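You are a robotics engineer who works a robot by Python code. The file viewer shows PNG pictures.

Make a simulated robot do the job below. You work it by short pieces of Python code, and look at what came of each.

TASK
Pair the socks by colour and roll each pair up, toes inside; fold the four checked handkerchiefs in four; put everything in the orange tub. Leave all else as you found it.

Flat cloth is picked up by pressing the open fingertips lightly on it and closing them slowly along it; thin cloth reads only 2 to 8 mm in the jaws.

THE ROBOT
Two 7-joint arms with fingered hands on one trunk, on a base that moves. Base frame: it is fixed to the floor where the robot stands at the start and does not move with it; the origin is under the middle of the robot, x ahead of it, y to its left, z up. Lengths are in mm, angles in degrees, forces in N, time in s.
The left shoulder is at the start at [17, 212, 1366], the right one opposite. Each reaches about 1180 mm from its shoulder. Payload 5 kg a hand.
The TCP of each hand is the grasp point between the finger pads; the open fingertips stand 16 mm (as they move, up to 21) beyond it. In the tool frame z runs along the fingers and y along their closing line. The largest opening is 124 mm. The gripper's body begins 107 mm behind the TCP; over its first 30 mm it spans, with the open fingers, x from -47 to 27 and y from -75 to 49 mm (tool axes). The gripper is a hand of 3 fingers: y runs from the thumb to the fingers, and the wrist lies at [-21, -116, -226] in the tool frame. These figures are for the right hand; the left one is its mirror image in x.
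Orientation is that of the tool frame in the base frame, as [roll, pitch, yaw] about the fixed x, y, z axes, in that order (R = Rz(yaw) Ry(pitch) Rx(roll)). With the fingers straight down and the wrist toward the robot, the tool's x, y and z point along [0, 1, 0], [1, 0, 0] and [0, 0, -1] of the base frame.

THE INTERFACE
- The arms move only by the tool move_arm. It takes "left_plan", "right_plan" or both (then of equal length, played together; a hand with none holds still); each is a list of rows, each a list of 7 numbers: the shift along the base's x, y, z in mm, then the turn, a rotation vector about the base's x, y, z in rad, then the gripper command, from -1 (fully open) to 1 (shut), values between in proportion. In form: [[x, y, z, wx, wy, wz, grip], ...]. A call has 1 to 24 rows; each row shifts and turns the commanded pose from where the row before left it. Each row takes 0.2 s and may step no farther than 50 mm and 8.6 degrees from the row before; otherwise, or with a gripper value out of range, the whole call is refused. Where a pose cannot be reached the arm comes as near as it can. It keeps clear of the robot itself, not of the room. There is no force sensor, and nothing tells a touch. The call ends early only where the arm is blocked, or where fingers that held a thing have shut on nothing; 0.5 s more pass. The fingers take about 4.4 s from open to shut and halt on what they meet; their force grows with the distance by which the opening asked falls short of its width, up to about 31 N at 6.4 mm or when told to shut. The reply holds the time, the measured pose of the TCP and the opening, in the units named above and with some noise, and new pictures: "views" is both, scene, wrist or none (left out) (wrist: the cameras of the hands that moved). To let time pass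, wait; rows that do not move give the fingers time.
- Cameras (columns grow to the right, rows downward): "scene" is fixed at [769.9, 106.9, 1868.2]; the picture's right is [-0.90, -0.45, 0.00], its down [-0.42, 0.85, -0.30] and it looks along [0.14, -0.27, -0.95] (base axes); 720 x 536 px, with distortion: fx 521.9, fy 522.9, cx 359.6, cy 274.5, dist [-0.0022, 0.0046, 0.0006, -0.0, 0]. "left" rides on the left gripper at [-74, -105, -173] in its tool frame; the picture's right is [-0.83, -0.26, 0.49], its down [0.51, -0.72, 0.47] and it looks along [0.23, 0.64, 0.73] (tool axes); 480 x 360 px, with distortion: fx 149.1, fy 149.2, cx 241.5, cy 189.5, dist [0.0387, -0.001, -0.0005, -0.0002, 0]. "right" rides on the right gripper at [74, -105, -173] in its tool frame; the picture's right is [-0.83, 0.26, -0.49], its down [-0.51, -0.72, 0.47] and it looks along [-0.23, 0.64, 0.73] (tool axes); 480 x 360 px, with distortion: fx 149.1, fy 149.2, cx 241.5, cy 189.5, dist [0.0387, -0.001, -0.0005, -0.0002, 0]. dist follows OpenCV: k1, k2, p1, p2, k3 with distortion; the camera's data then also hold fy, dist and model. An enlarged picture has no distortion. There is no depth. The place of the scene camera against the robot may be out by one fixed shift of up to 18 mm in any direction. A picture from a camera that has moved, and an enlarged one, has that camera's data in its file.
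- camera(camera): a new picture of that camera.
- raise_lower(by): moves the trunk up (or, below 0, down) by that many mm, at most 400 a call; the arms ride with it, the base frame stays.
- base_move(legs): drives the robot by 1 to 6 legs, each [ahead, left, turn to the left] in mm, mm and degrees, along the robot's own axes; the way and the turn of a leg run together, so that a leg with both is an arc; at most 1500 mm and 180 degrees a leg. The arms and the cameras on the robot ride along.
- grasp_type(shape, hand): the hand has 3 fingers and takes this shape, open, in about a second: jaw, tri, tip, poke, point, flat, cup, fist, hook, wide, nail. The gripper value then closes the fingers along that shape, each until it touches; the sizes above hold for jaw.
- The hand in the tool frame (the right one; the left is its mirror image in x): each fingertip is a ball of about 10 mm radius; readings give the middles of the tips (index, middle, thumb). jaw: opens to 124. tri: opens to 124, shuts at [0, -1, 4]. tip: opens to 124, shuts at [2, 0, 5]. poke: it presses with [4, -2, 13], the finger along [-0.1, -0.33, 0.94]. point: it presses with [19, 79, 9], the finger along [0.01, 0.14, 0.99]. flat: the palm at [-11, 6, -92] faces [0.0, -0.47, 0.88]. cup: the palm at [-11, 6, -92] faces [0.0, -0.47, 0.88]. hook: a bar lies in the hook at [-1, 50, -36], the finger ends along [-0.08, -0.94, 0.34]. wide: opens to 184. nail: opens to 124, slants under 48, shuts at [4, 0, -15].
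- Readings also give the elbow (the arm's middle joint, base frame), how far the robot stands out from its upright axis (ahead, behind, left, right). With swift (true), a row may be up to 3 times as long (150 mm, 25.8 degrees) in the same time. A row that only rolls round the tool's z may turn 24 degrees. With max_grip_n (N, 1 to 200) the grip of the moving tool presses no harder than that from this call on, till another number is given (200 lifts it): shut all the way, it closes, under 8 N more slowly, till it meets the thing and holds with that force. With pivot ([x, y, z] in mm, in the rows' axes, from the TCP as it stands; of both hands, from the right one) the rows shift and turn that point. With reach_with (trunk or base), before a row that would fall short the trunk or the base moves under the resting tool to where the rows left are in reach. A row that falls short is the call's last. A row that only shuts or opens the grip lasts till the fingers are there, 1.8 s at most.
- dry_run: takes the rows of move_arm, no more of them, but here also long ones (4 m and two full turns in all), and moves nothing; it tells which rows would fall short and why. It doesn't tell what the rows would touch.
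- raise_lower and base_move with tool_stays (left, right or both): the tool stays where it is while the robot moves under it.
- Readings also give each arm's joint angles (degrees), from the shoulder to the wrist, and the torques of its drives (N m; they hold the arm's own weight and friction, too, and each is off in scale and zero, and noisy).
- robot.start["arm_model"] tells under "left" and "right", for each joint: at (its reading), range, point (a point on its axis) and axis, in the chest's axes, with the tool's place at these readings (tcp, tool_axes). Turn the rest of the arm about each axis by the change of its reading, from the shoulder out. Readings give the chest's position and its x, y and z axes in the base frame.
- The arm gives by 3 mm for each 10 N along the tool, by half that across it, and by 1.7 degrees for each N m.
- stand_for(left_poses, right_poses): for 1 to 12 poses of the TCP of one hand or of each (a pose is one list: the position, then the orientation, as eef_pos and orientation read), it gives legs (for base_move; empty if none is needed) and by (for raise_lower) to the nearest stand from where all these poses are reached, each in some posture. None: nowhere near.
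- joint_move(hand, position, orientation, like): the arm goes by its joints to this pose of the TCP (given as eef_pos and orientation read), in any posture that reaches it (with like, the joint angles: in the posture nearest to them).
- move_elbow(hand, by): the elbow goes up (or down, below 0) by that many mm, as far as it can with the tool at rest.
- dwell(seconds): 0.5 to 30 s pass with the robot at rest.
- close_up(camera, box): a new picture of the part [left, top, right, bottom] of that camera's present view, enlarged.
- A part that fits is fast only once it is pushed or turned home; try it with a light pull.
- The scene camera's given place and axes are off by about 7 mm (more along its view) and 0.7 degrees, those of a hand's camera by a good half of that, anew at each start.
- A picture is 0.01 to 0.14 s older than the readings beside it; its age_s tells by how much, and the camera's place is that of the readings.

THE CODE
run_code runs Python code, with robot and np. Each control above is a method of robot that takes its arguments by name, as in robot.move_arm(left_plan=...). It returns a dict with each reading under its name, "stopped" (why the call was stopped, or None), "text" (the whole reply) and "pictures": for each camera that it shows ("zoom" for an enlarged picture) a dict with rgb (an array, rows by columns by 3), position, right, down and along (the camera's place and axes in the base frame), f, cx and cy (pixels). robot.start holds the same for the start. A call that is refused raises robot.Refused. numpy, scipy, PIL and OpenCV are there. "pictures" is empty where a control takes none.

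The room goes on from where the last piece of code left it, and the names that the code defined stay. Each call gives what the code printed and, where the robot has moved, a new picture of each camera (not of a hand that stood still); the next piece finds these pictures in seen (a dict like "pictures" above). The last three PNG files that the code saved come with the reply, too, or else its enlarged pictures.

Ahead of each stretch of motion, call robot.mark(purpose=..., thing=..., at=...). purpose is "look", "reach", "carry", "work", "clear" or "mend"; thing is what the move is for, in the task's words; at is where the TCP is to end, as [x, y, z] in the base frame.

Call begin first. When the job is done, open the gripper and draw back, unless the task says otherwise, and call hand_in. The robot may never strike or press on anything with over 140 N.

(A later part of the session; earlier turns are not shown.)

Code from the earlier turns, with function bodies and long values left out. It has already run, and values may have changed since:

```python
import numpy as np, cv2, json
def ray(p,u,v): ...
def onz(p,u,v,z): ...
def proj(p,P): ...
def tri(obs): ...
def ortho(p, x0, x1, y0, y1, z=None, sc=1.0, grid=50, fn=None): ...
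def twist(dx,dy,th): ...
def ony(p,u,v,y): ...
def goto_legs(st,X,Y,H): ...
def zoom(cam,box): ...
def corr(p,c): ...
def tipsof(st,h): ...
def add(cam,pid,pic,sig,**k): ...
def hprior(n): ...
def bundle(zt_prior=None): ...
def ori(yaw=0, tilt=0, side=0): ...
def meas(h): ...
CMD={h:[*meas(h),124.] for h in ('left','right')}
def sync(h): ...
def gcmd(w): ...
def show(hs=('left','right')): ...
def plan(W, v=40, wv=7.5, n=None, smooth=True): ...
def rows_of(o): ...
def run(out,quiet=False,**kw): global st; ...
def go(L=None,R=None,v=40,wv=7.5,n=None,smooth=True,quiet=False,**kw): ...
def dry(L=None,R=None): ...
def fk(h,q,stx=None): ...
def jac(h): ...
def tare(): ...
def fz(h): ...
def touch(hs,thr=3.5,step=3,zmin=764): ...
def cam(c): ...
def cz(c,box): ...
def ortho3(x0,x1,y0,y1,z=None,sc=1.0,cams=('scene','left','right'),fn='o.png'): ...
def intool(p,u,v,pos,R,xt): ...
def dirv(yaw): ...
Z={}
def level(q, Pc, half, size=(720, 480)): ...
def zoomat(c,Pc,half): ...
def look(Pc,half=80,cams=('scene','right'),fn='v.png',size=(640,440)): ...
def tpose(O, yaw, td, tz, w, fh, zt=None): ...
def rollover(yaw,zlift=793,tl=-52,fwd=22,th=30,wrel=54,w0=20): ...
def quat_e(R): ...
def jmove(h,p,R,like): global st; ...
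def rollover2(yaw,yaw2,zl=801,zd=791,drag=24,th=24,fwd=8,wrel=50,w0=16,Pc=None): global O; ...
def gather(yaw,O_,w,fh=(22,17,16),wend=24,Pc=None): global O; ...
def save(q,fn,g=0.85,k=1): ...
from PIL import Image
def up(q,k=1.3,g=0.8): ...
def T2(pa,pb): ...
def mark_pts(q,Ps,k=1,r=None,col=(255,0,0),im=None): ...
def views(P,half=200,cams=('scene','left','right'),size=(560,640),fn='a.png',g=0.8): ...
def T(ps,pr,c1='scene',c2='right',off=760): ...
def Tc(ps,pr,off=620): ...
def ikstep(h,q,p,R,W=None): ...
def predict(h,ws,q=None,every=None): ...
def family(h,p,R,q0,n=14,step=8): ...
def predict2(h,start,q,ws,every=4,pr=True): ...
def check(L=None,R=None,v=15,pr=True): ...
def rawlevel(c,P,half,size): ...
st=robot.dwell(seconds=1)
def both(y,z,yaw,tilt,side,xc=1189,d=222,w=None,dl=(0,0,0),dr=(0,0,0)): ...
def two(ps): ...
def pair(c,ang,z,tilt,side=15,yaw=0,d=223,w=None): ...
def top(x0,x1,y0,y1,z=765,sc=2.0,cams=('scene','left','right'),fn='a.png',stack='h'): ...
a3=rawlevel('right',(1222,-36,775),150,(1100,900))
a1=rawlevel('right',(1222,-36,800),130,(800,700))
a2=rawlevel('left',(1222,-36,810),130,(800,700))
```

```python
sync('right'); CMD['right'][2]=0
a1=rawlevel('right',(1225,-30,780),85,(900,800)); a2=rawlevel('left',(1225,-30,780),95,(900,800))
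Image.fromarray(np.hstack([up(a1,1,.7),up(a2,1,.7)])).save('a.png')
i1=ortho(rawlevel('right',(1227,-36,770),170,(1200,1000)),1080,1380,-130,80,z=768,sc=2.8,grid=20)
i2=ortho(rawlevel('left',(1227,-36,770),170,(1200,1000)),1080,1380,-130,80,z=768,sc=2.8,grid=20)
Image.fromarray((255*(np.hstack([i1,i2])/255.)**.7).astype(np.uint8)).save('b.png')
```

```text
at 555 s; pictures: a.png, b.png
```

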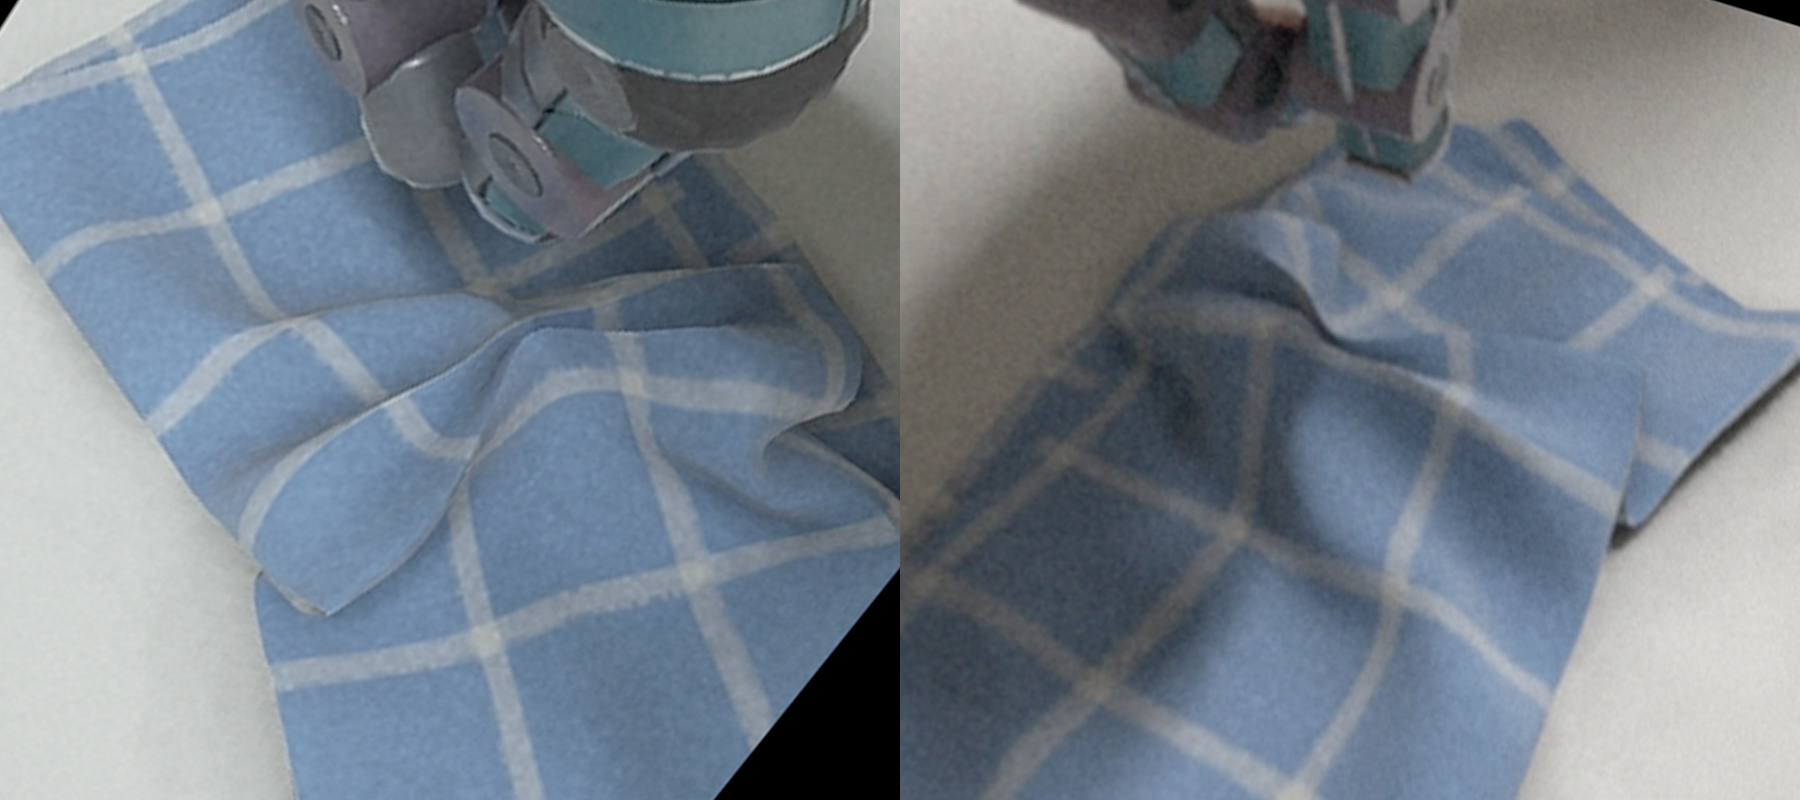

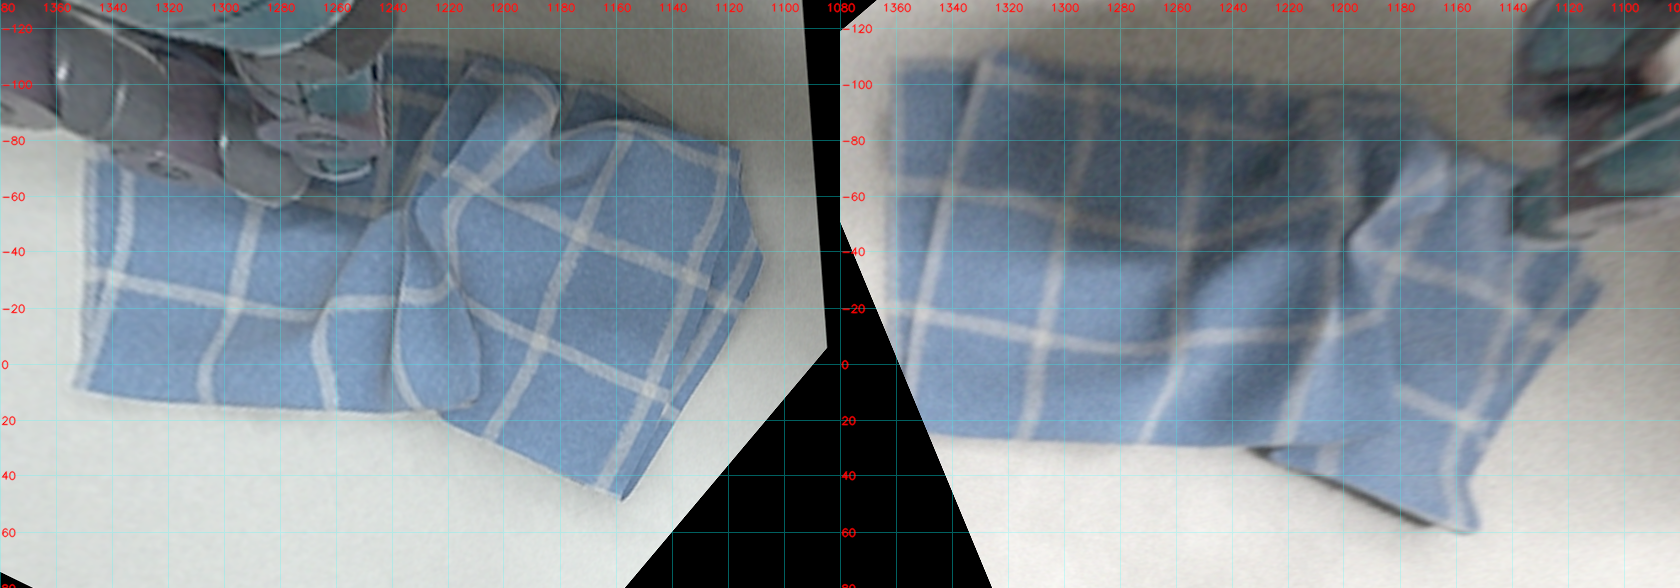

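```python
robot.mark(purpose='mend',thing='blue handkerchief, smooth the ridge out',at=[1106,-14,779])
Lw=[((1358,-42,815),ori(-80,-3,0),44),((1349,-37,790),ori(-92,-3,0),44)]
Rw=[((1165,-20,835),ori(74,-3,0),44),((1152,-15,792),ori(70,-3,0),50)]
check(L=Lw,R=Rw)
go(L=Lw,R=Rw,v=20,quiet=True); tare()
go(L=[((1349,-37,777),)],R=[((1152,-15,778.5),)],v=7); print(fz('left'),fz('right'))
go(L=[((1369,-39,777),)],R=[((1106,-14,778.5),ori(84,-3,0))],v=7); print(fz('left'),fz('right'))
def top2(x0,x1,y0,y1,z=767,sc=2.6,fn='a.png',cams=('right','left'),stack='h'):
    P=((x0+x1)/2,(y0+y1)/2,z); h=np.hypot(x1-x0,y1-y0)/2; ims=[]
    for c in cams:
        q=zoomat(c,np.array(P),h*1.2) if c=='scene' else rawlevel(c,P,h*1.05,(1300,1200)); ims.append(ortho(q,x0,x1,y0,y1,z=z,sc=sc,grid=20))
    Image.fromarray((255*((np.hstack if stack=='h' else np.vstack)(ims)/255.)**.75).astype(np.uint8)).save(fn)
top2(1060,1400,-130,80)
```

```text
l end [73, 52, -97, 103, 95, -41, -54] elbow [1765.0, 187.0, 1213.0] margin [96, 75, 50, 31, 69, 74, 118] j6 -41.0 -33.0 step 5.4 err 0.0
r end [45, 43, -66, 111, 55, -54, -12] elbow [679.0, 242.0, 1070.0] margin [111, 61, 81, 31, 97, 56, 149] j6 -59.0 -54.0 step 1.2 err 0.0
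dist 183.0 198.0 198.0
l t 558.0 p [1351.6, -38.0, 776.5] err [2.6, -1.0, -0.5] rot [-0.1, 0.3, 0.4] w 44.3 low 759.5 tq [29.72, 8.67, 14.9, 5.57, 0.32, 0.33] q [71, 52, -96, 101, 95, -41, -55]
r t 558.0 p [1152.5, -14.7, 779.5] err [0.5, 0.3, 1.0] rot [0.2, -0.3, 0.2] w 48.4 low 762.6 tq [24.06, 12.21, 13.36, 9.68, 0.47, 0.79] q [44, 43, -66, 110, 56, -53, -14]
3.9 4.0
l t 559.9 p [1371.8, -39.7, 777.3] err [2.8, -0.7, 0.3] rot [0.1, 0.2, 0.3] w 43.6 low 759.6 tq [29.41, 10.28, 14.72, 4.47, -0.05, 0.16] q [71, 54, -96, 100, 97, -42, -58]
r t 559.9 p [1105.7, -13.9, 779.1] err [-0.3, 0.1, 0.6] rot [-0.0, -0.3, 0.1] w 50.9 low 762.7 tq [25.04, 13.45, 13.65, 8.61, 0.59, 0.42] q [47, 47, -68, 107, 72, -53, -36]
5.7 5.1
at 560 s; pictures: scene, right, left, a.png
```

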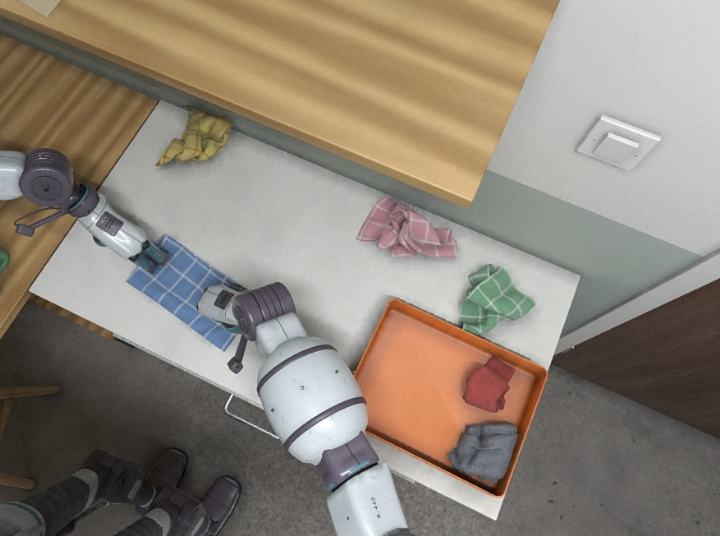

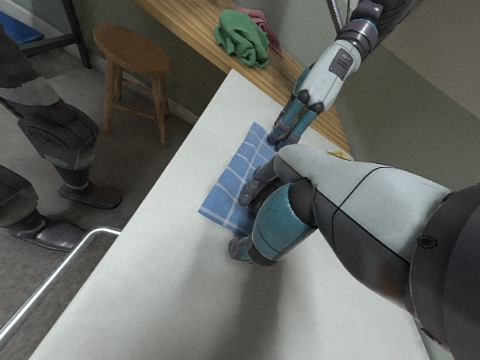

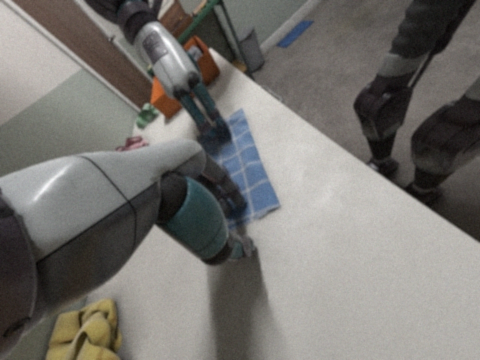

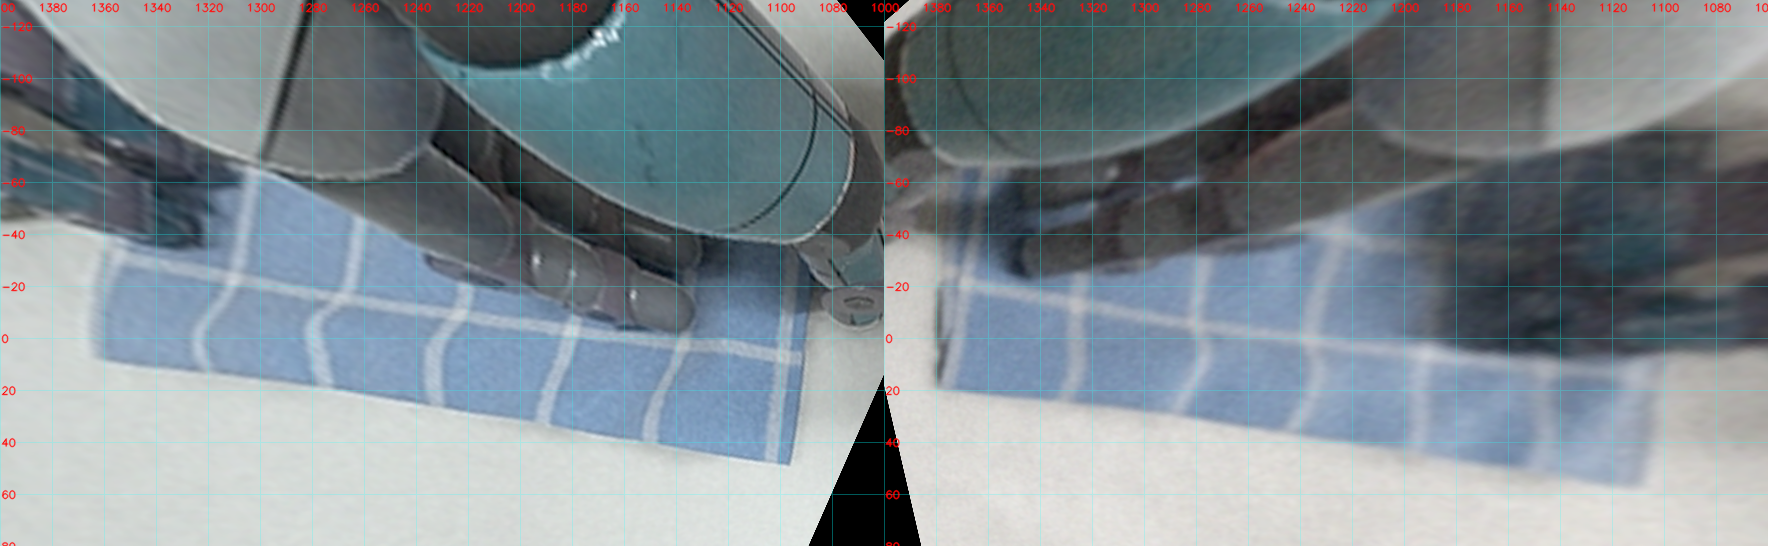

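```python
robot.mark(purpose='reach',thing='blue handkerchief, its short edge',at=[1131,-17,777])
d84=dirv(84); P0=np.array([1106,-14,777.])
go(L=[((1375,-45,810),),((1420,-130,860),ori(-70,0,0))],R=[(P0+d84*3,ori(84,2,0),44),(P0+d84*16,None,18)],n=[3,7],max_grip_n=14)
print(fz('right'),tipsof(st,'right').round(1))
def pv(h='right',half=55,fn='a.png',other=True,dz=0):
    P=np.array(st[h+'_eef_pos'])-[0,0,dz]; o_='left' if h=='right' else 'right'
    ims=[up(rawlevel(h,P,half,(760,640)),1,.7)]
    if other: ims.append(up(rawlevel(o_,P,half*1.4,(760,640)),1,.7))
    Image.fromarray(np.hstack(ims)).save(fn)
pv()
```

```text
l t 562.6 p [1422.8, -131.4, 859.9] err [2.8, -1.4, -0.1] rot [0.0, -0.1, 0.0] w 44.6 low 844.6 tq [32.02, 9.71, 19.33, 2.47, 0.26, 0.97] q [76, 58, -92, 98, 99, -39, -43]
r t 562.6 p [1121.1, -16.0, 776.9] err [-0.8, -0.3, -0.1] rot [-0.2, 0.0, -0.1] w 12.8 low 763.2 tq [25.68, 12.85, 14.78, 9.48, 0.91, 1.02] q [46, 47, -68, 106, 75, -48, -40]
1.4 [[1133.1   -9.8  774.5]
 [1134.9  -32.2  773.2]
 [1112.9  -13.7  775.1]]
at 563 s; pictures: scene, right, left, a.png
```

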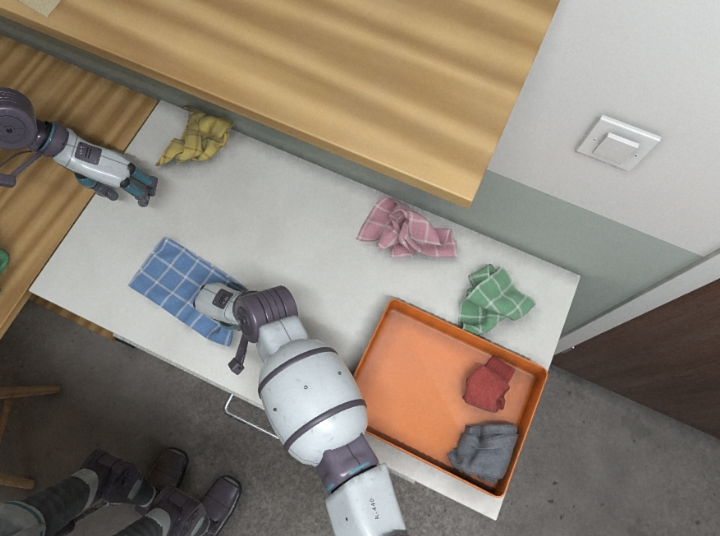

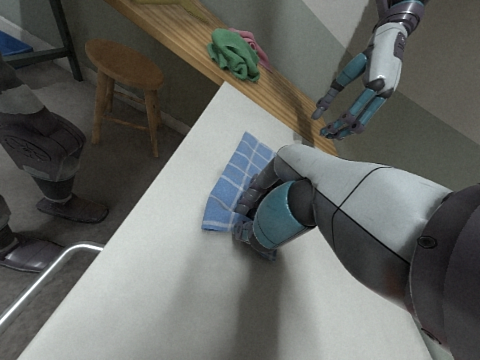

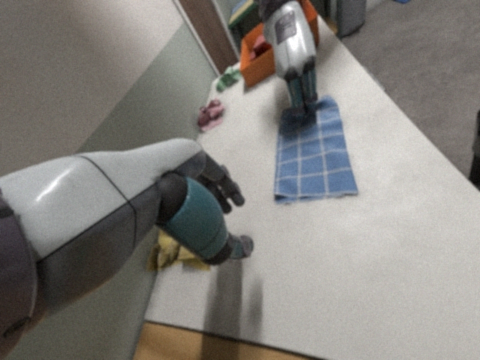

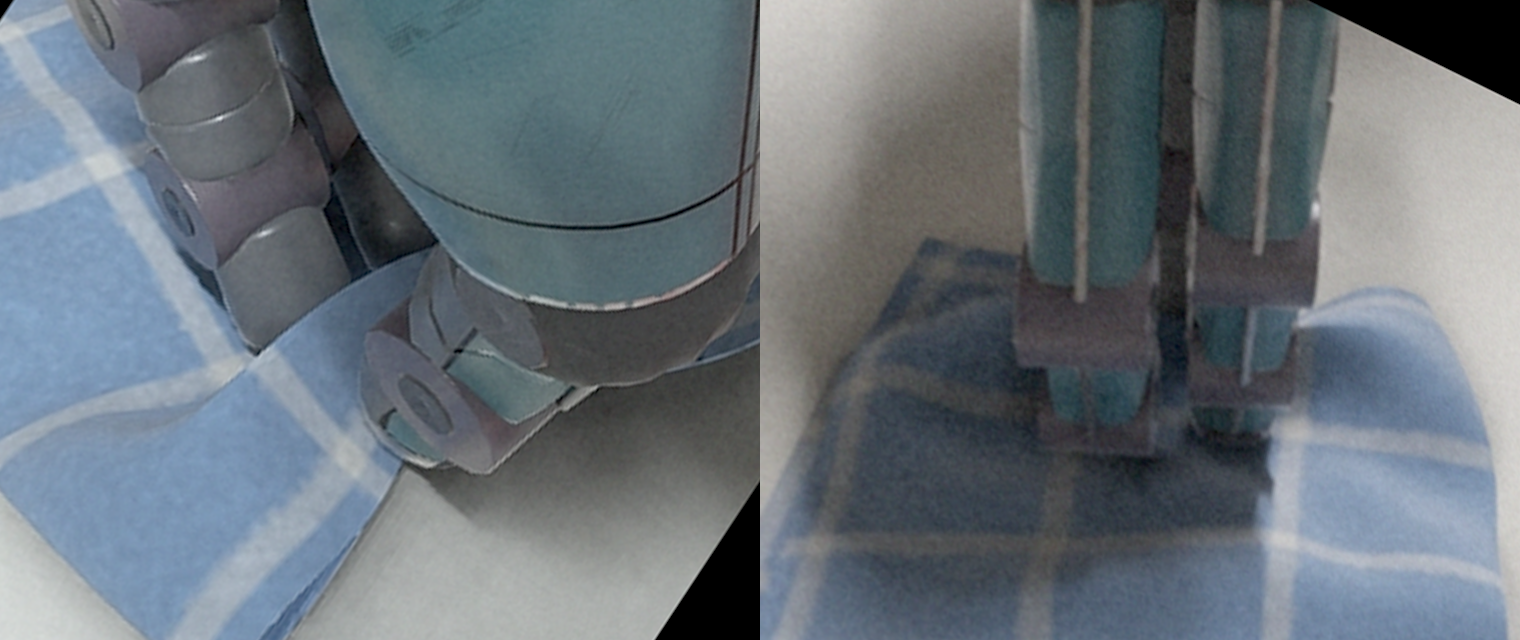

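```python
go(R=[(P0+d84*20-[0,0,1],None,0),(None,None,0)],n=[3,2],max_grip_n=14); print(st['right_fingertips'])
robot.mark(purpose='work',thing='blue handkerchief, second fold',at=[1345,-45,790])
go(R=[(P0+d84*32+[0,0,45],ori(84,0,0))],v=12); print(st['right_fingertips'])
pv(half=90,dz=20)
```

```text
r t 564.5 p [1125.9, -16.4, 776.8] err [0.0, -0.3, 0.8] rot [-0.1, -0.1, -0.1] w 6.8 low 763.3 tq [25.07, 13.64, 14.12, 9.2, 0.68, 0.79] q [46, 46, -68, 106, 75, -48, -40]
[[8.0, 11.1, 3.9], [-15.0, 11.3, 2.8], [0.5, -7.3, 1.3]]
r t 565.8 p [1138.0, -17.2, 822.3] err [0.2, 0.1, 0.3] rot [0.1, 0.1, -0.1] w 6.7 low 808.4 tq [27.02, 11.8, 15.22, 10.1, 0.95, 0.87] q [49, 46, -67, 110, 72, -54, -33]
[[8.0, 11.1, 3.9], [-14.7, 9.0, 3.0], [0.5, -7.3, 1.3]]
at 566 s; pictures: scene, right, a.png
```

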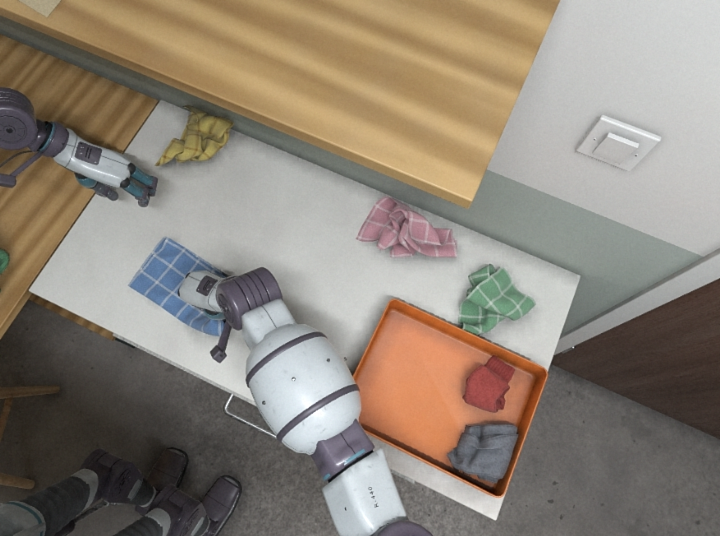

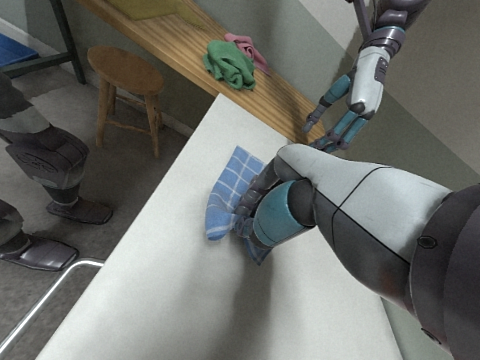

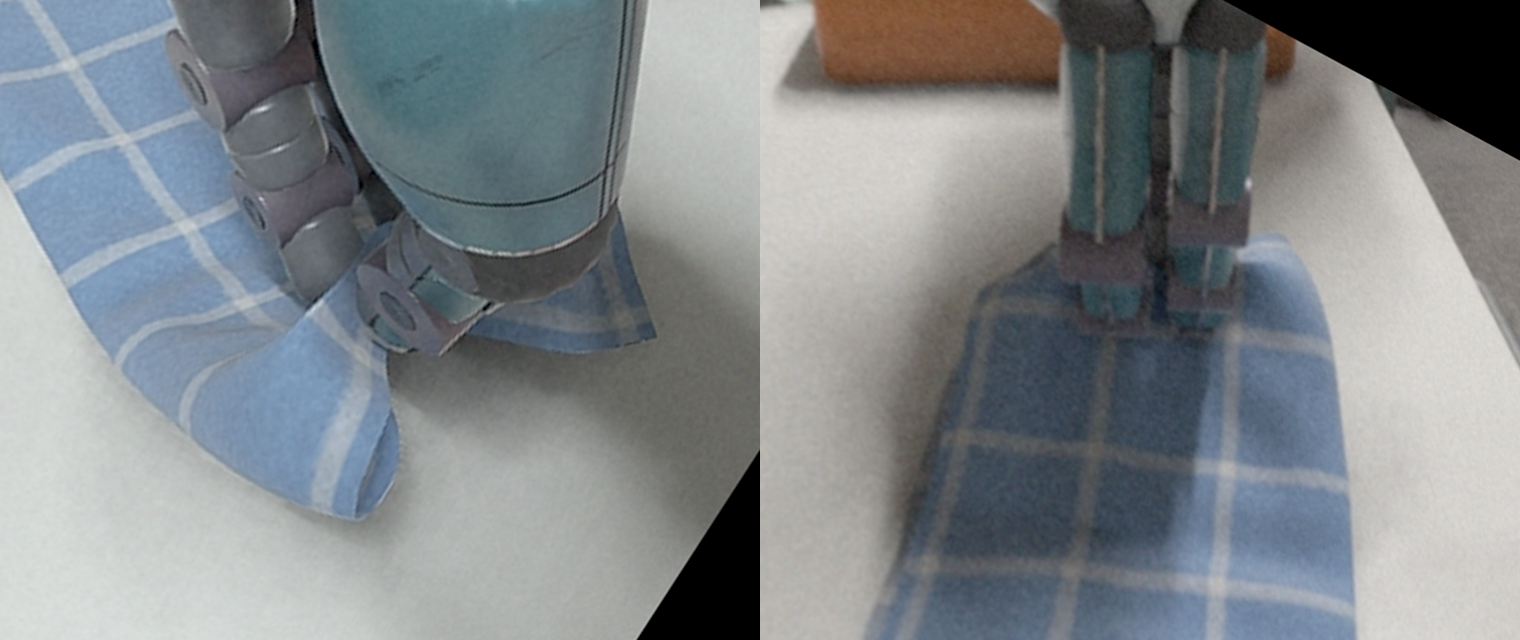

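```python
Rw=[((1205,-26,843),ori(83,-6,0)),((1270,-34,828),ori(83,-16,0)),((1312,-39,795),ori(83,-24,0))]
check(R=Rw)
go(R=Rw,v=16)
a1=rawlevel('right',(1300,-40,780),110,(800,700)); a2=rawlevel('left',(1300,-40,780),110,(800,700))
Image.fromarray(np.hstack([up(a1,1,.7),up(a2,1,.7)])).save('b.png')
top2(1180,1400,-140,70,sc=3,cams=('right','left'))
```

```text
r end [60, 16, -79, 93, 54, -77, -11] elbow [883.0, 102.0, 1070.0] margin [110, 39, 68, 34, 92, 38, 139] j6 -77.0 -53.0 step 3.1 err 0.0
r t 569.4 p [1311.9, -39.5, 794.7] err [-0.1, -0.5, -0.3] rot [-0.2, 0.2, 0.3] w 6.7 low 776.6 tq [33.75, -1.99, 15.47, 9.55, 0.37, 0.64] q [60, 16, -79, 93, 54, -78, -11]
at 569 s; pictures: scene, right, b.png, a.png
```

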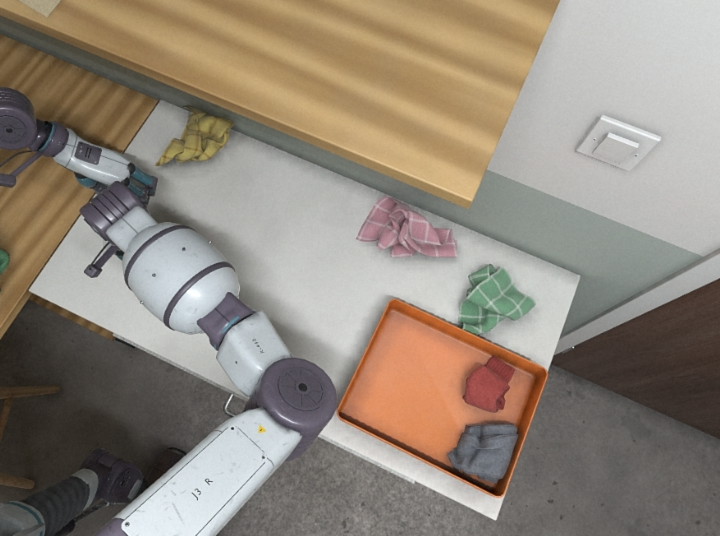

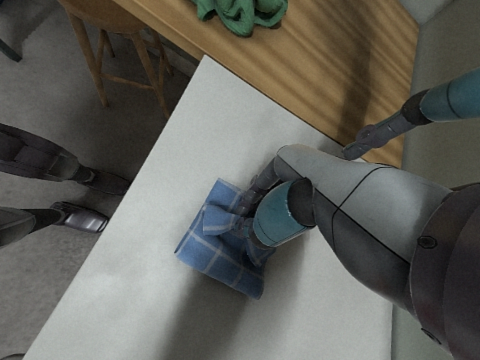

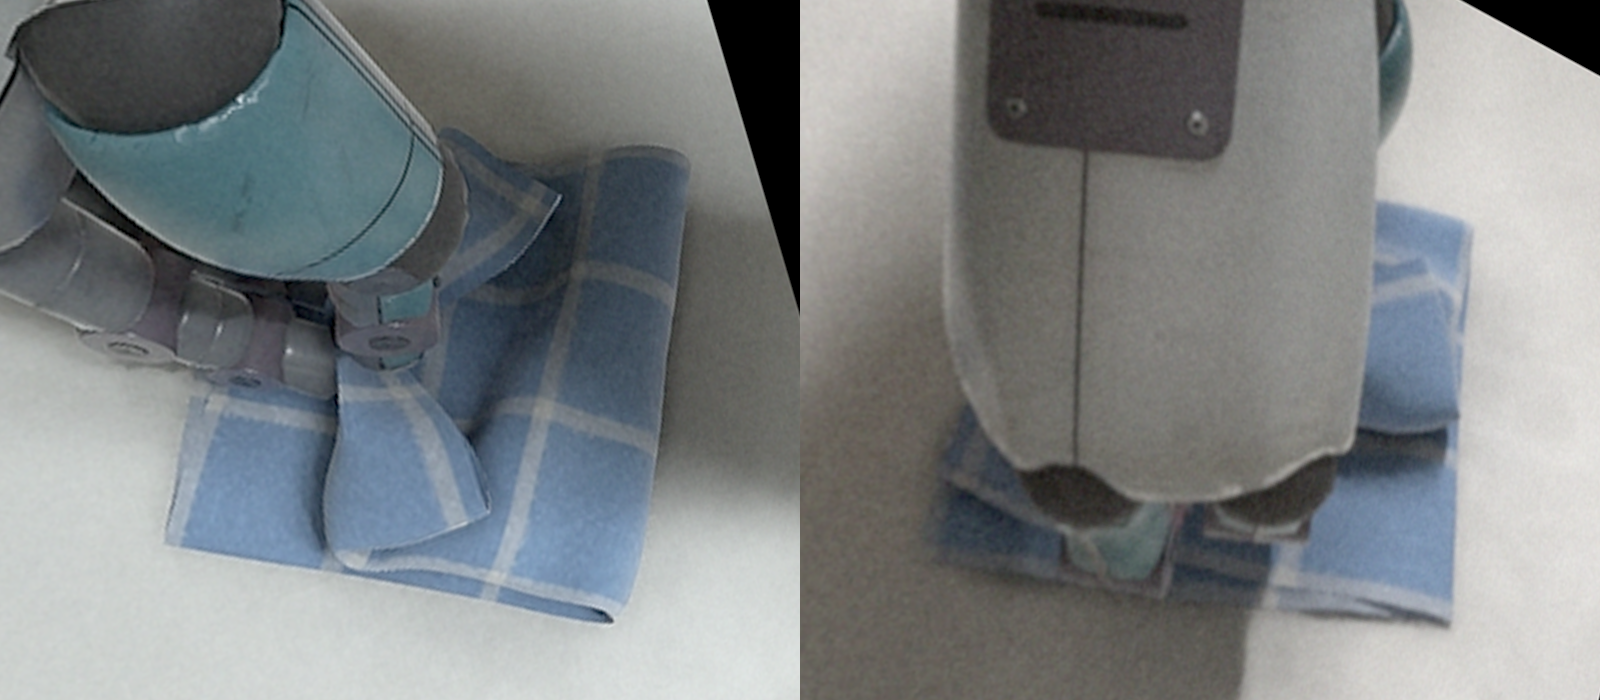

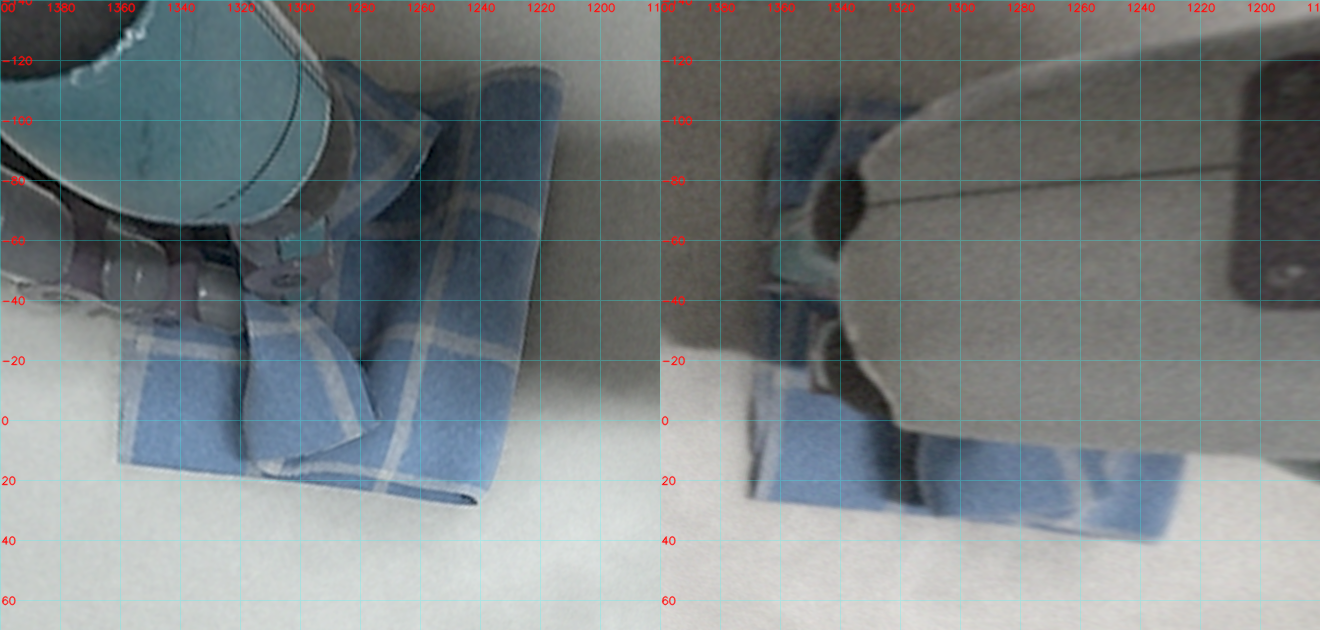

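```python
go(R=[((1316,-40,793),None,0),((1326,-41,797),ori(83,-12,0),44)],n=[1,9])
print(tipsof(st,'right').round())
a1=rawlevel('right',(1300,-40,780),110,(800,700)); a2=rawlevel('left',(1300,-40,780),110,(800,700))
Image.fromarray(np.hstack([up(a1,1,.7),up(a2,1,.7)])).save('b.png')
```

```text
r t 571.9 p [1325.6, -41.5, 796.4] err [-0.4, -0.5, -0.6] rot [0.0, 0.0, -0.1] w 41.9 low 774.4 tq [33.25, -0.86, 15.45, 11.12, 0.56, 1.05] q [56, 20, -75, 96, 55, -67, -15]
[[1356.  -36.  785.]
 [1353.  -61.  784.]
 [1294.  -38.  800.]]
at 572 s; pictures: scene, right, b.png
```

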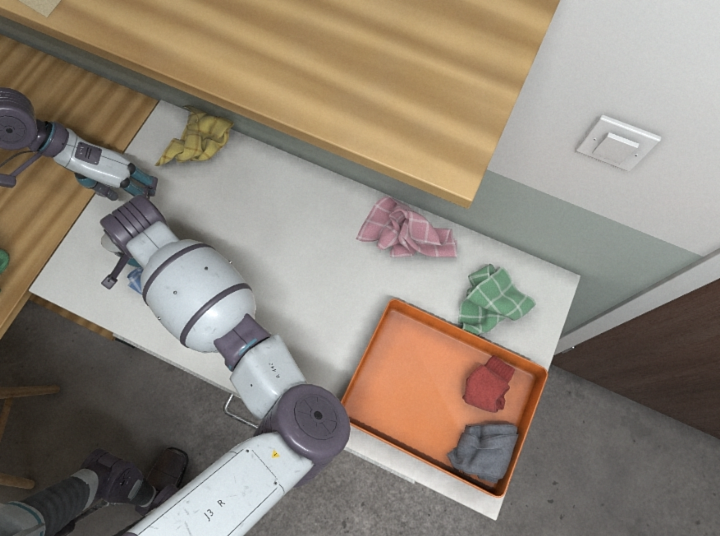

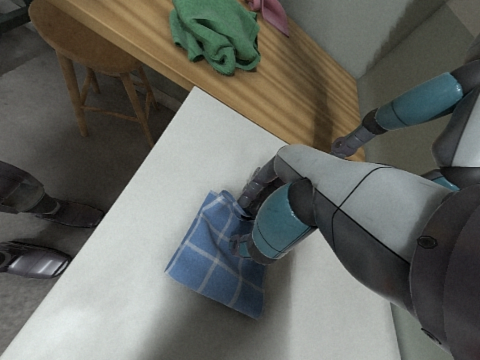

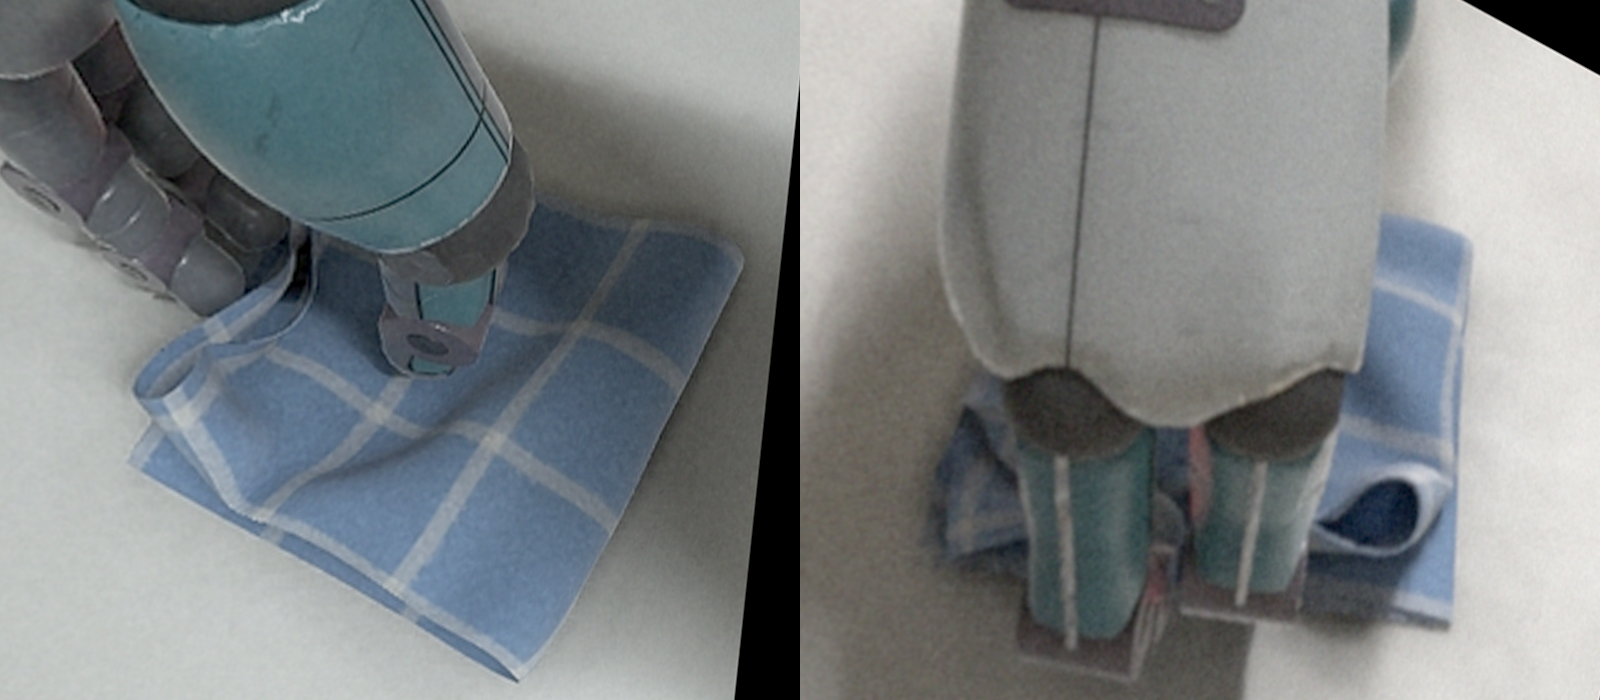

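```python
robot.mark(purpose='clear',thing='blue handkerchief',at=[1215,-35,850])
Rw=[((1352,-44,798),ori(83,2,0),48),((1350,-44,840),ori(83,4,0),50),((1215,-35,850),ori(83,2,0),50)]
go(R=Rw,v=[10,18,30])
a1=rawlevel('right',(1290,-40,775),110,(800,700)); a2=rawlevel('left',(1290,-40,775),110,(800,700))
Image.fromarray(np.hstack([up(a1,1,.7),up(a2,1,.7)])).save('b.png')
top2(1180,1400,-140,70,sc=3,z=772,cams=('right','left'))
```

```text
r t 574.5 p [1214.7, -34.4, 849.4] err [-0.3, 0.6, -0.6] rot [-0.2, -0.2, 0.0] w 49.5 low 835.5 tq [30.08, 7.46, 15.62, 10.01, 0.82, 1.21] q [52, 38, -66, 109, 68, -56, -26]
at 574 s; pictures: scene, right, b.png, a.png
```

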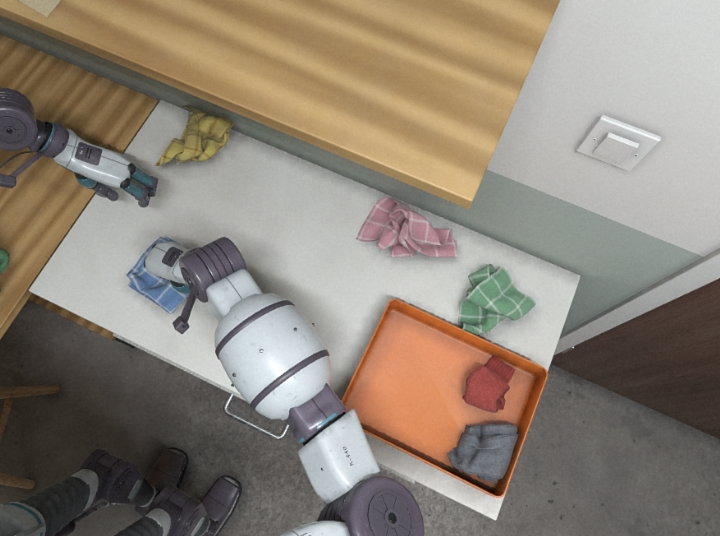

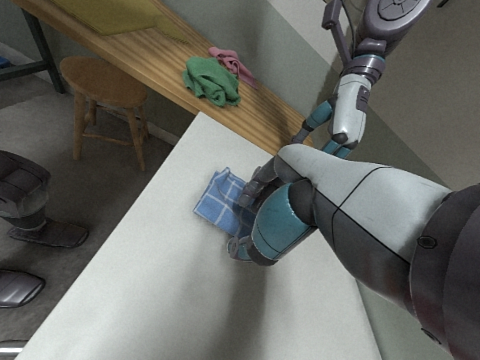

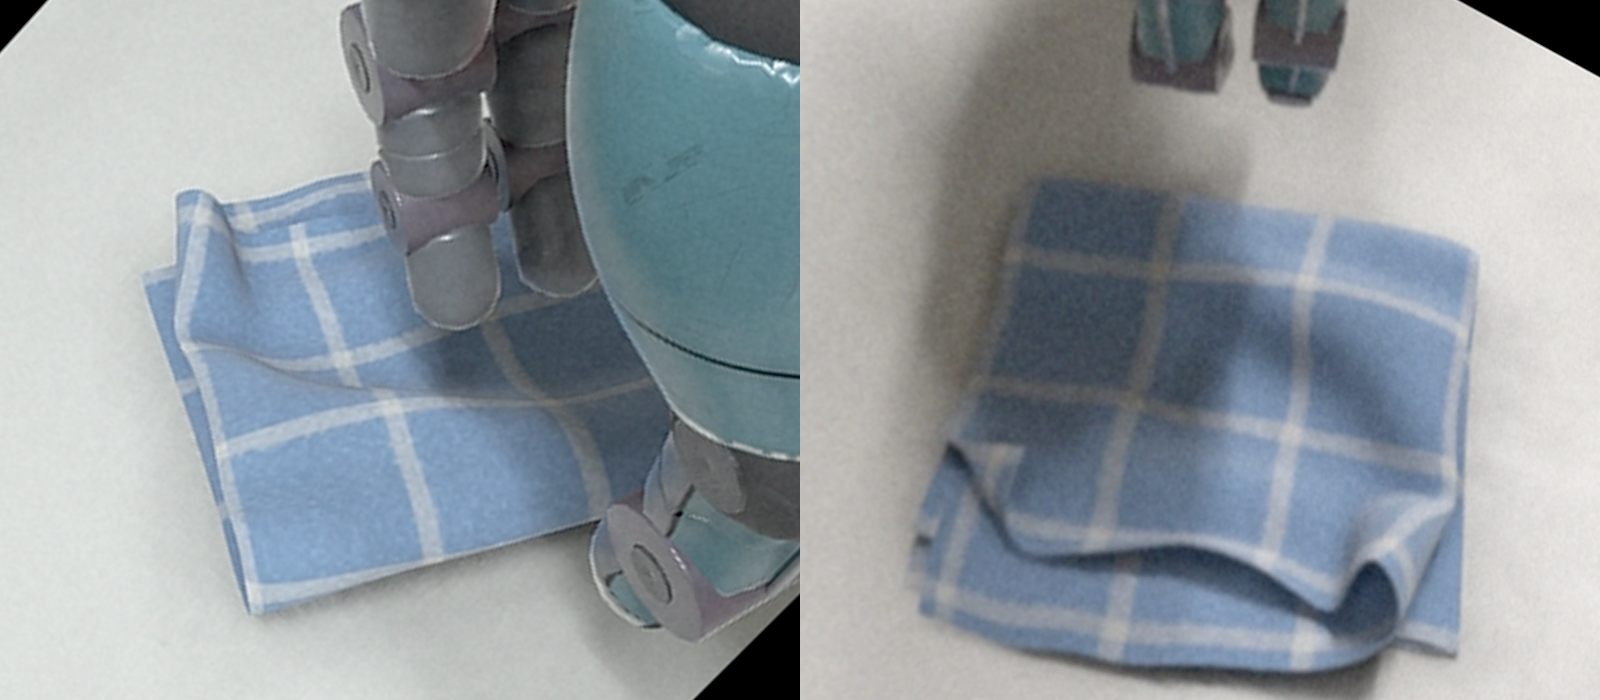

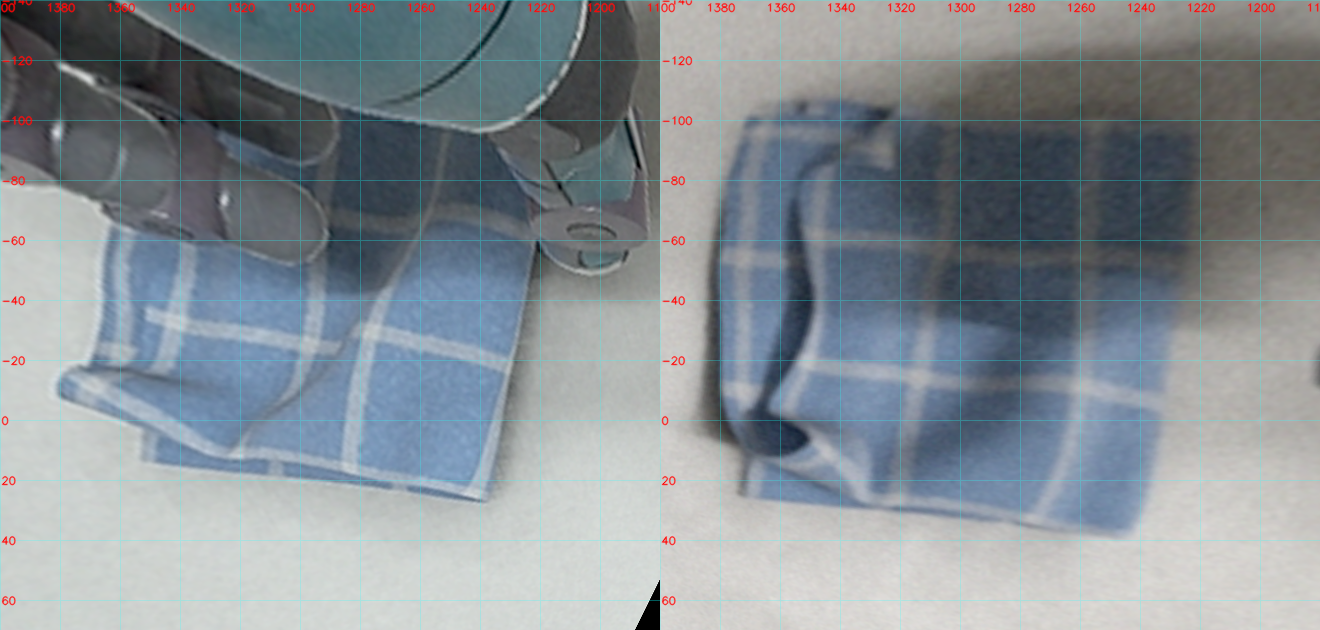

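```python
robot.mark(purpose='reach',thing='folded blue handkerchief',at=[1244,-40,777])
d=dirv(80); P0=np.array([1234,-38.5,776.5])
go(R=[(P0+[0,0,22],ori(80,4,0),38)],v=18,quiet=True); tare()
go(R=[(P0,None,37)],v=8); print(fz('right'))
go(R=[(P0+d*16,ori(80,6,0),0),(None,None,0)],n=[8,2],max_grip_n=14); print(fz('right'),st['right_fingertips'])
robot.mark(purpose='carry',thing='folded blue handkerchief',at=[680,-57,790])
go(R=[(P0+d*22+[0,0,45],ori(80,8,0))],v=12); print(st['right_fingertips'])
pv(half=90,dz=20)
```

```text
r t 576.9 p [1234.4, -39.0, 779.0] err [0.4, -0.5, 2.5] rot [0.1, 0.4, 0.2] w 37.6 low 765.0 tq [25.94, 7.51, 11.48, 8.59, 0.33, 0.51] q [48, 35, -68, 102, 65, -49, -27]
7.5
r t 579.0 p [1250.2, -41.5, 776.4] err [0.4, -0.2, -0.1] rot [-0.0, -0.0, 0.2] w 13.3 low 764.4 tq [27.98, 6.76, 13.8, 10.96, 0.62, 1.05] q [47, 34, -68, 101, 66, -47, -29]
2.2 [[8.8, 11.4, 3.2], [-14.9, 13.1, 3.3], [0.9, -6.8, 1.0]]
r t 580.4 p [1255.8, -42.5, 821.0] err [0.1, -0.2, -0.5] rot [0.1, 0.3, 0.2] w 5.4 low 807.8 tq [29.44, 6.02, 14.7, 10.72, 0.83, 1.18] q [48, 35, -66, 105, 66, -49, -26]
[[8.7, 11.0, 3.6], [-15.1, 9.4, 2.9], [0.1, -7.5, 2.2]]
at 582 s; pictures: scene, right, a.png
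```

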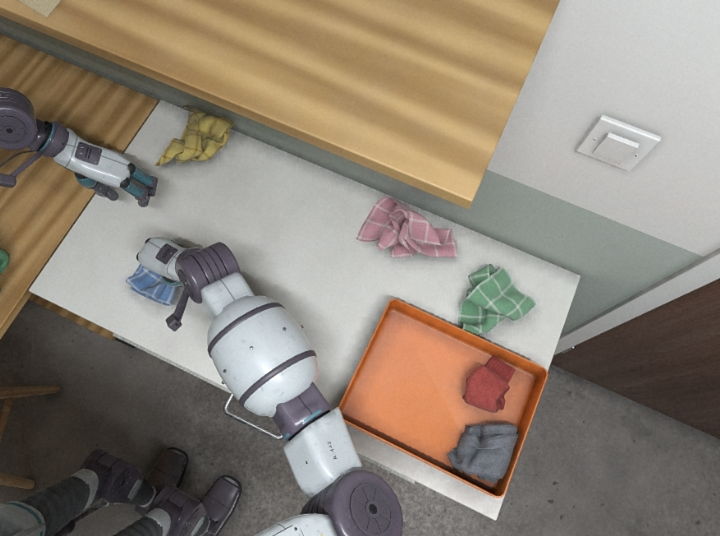

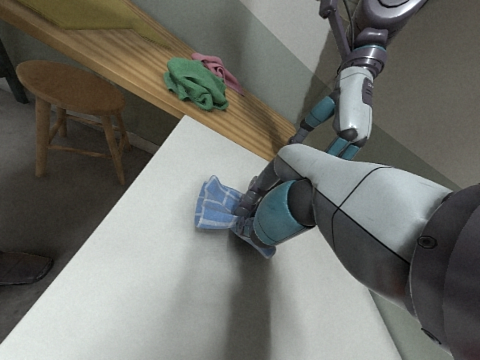

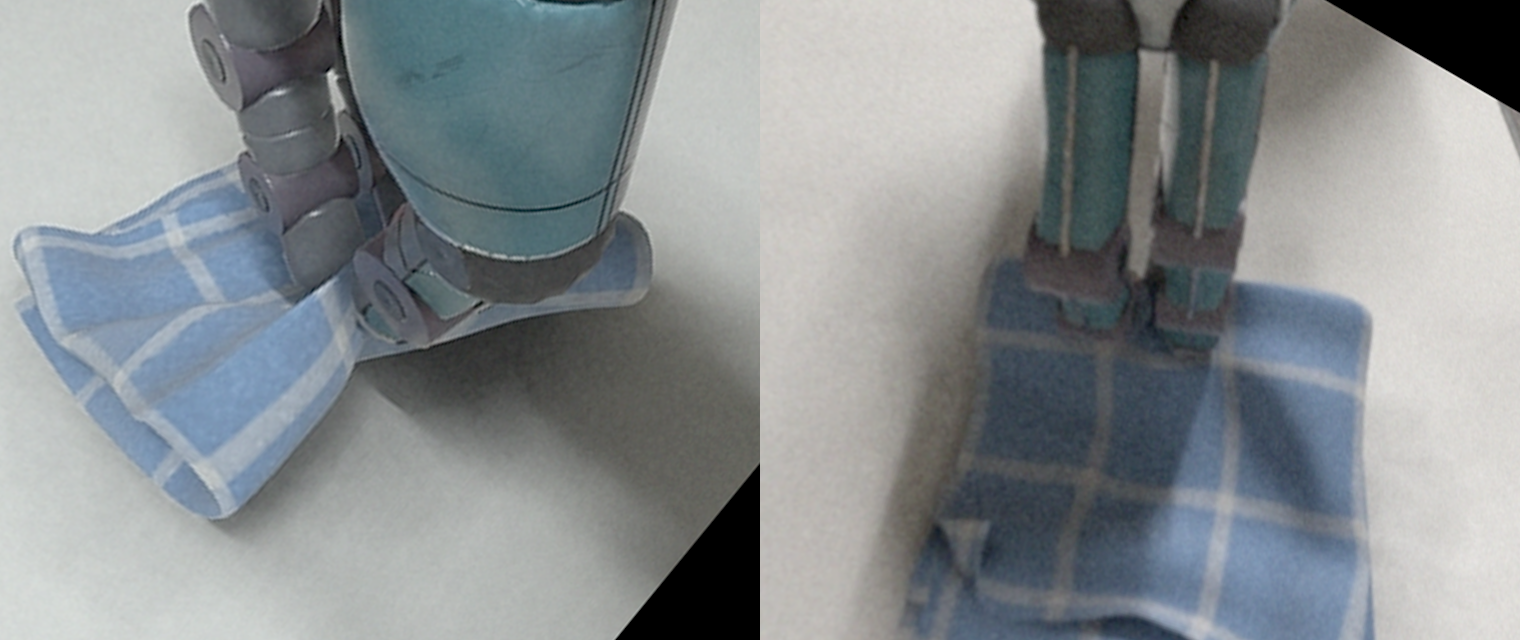

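```python
for yaw,ps in [(88,[(1200,-45,930),(770,-57,965),(750,-57,885),(680,-57,795)]),(0,[(1200,-45,930),(735,-100,965),(735,-80,885),(735,-10,795)])]:
    Rw=[(ps[0],ori(78,12,0)),(ps[1],ori(yaw,15,0)),(ps[2],ori(yaw,15,0)),(ps[3],ori(yaw,15,0))]
    check(R=Rw)
q=zoomat('scene',np.array([670,-60,766]),220); 
i1=ortho(q,470,870,-220,100,z=766,sc=2.2,grid=20); i2=ortho(q,470,870,-220,100,z=831,sc=2.2,grid=20)
Image.fromarray(np.hstack([i1,i2])).save('a.png')
```

```text
r end [38, 62, -45, 66, 126, -78, -109] elbow [572.0, 328.0, 1161.0] margin [103, 58, 81, 29, 36, 37, 63] j6 -78.0 -48.0 step 3.1 err 0.0
r end [-4, 78, -30, 115, -15, -30, 92] elbow [520.0, 464.0, 1241.0] margin [62, 58, 81, 20, 90, 64, 80] j6 -51.0 -25.0 step 4.6 err 0.0001
at 586 s; pictures: a.png
```

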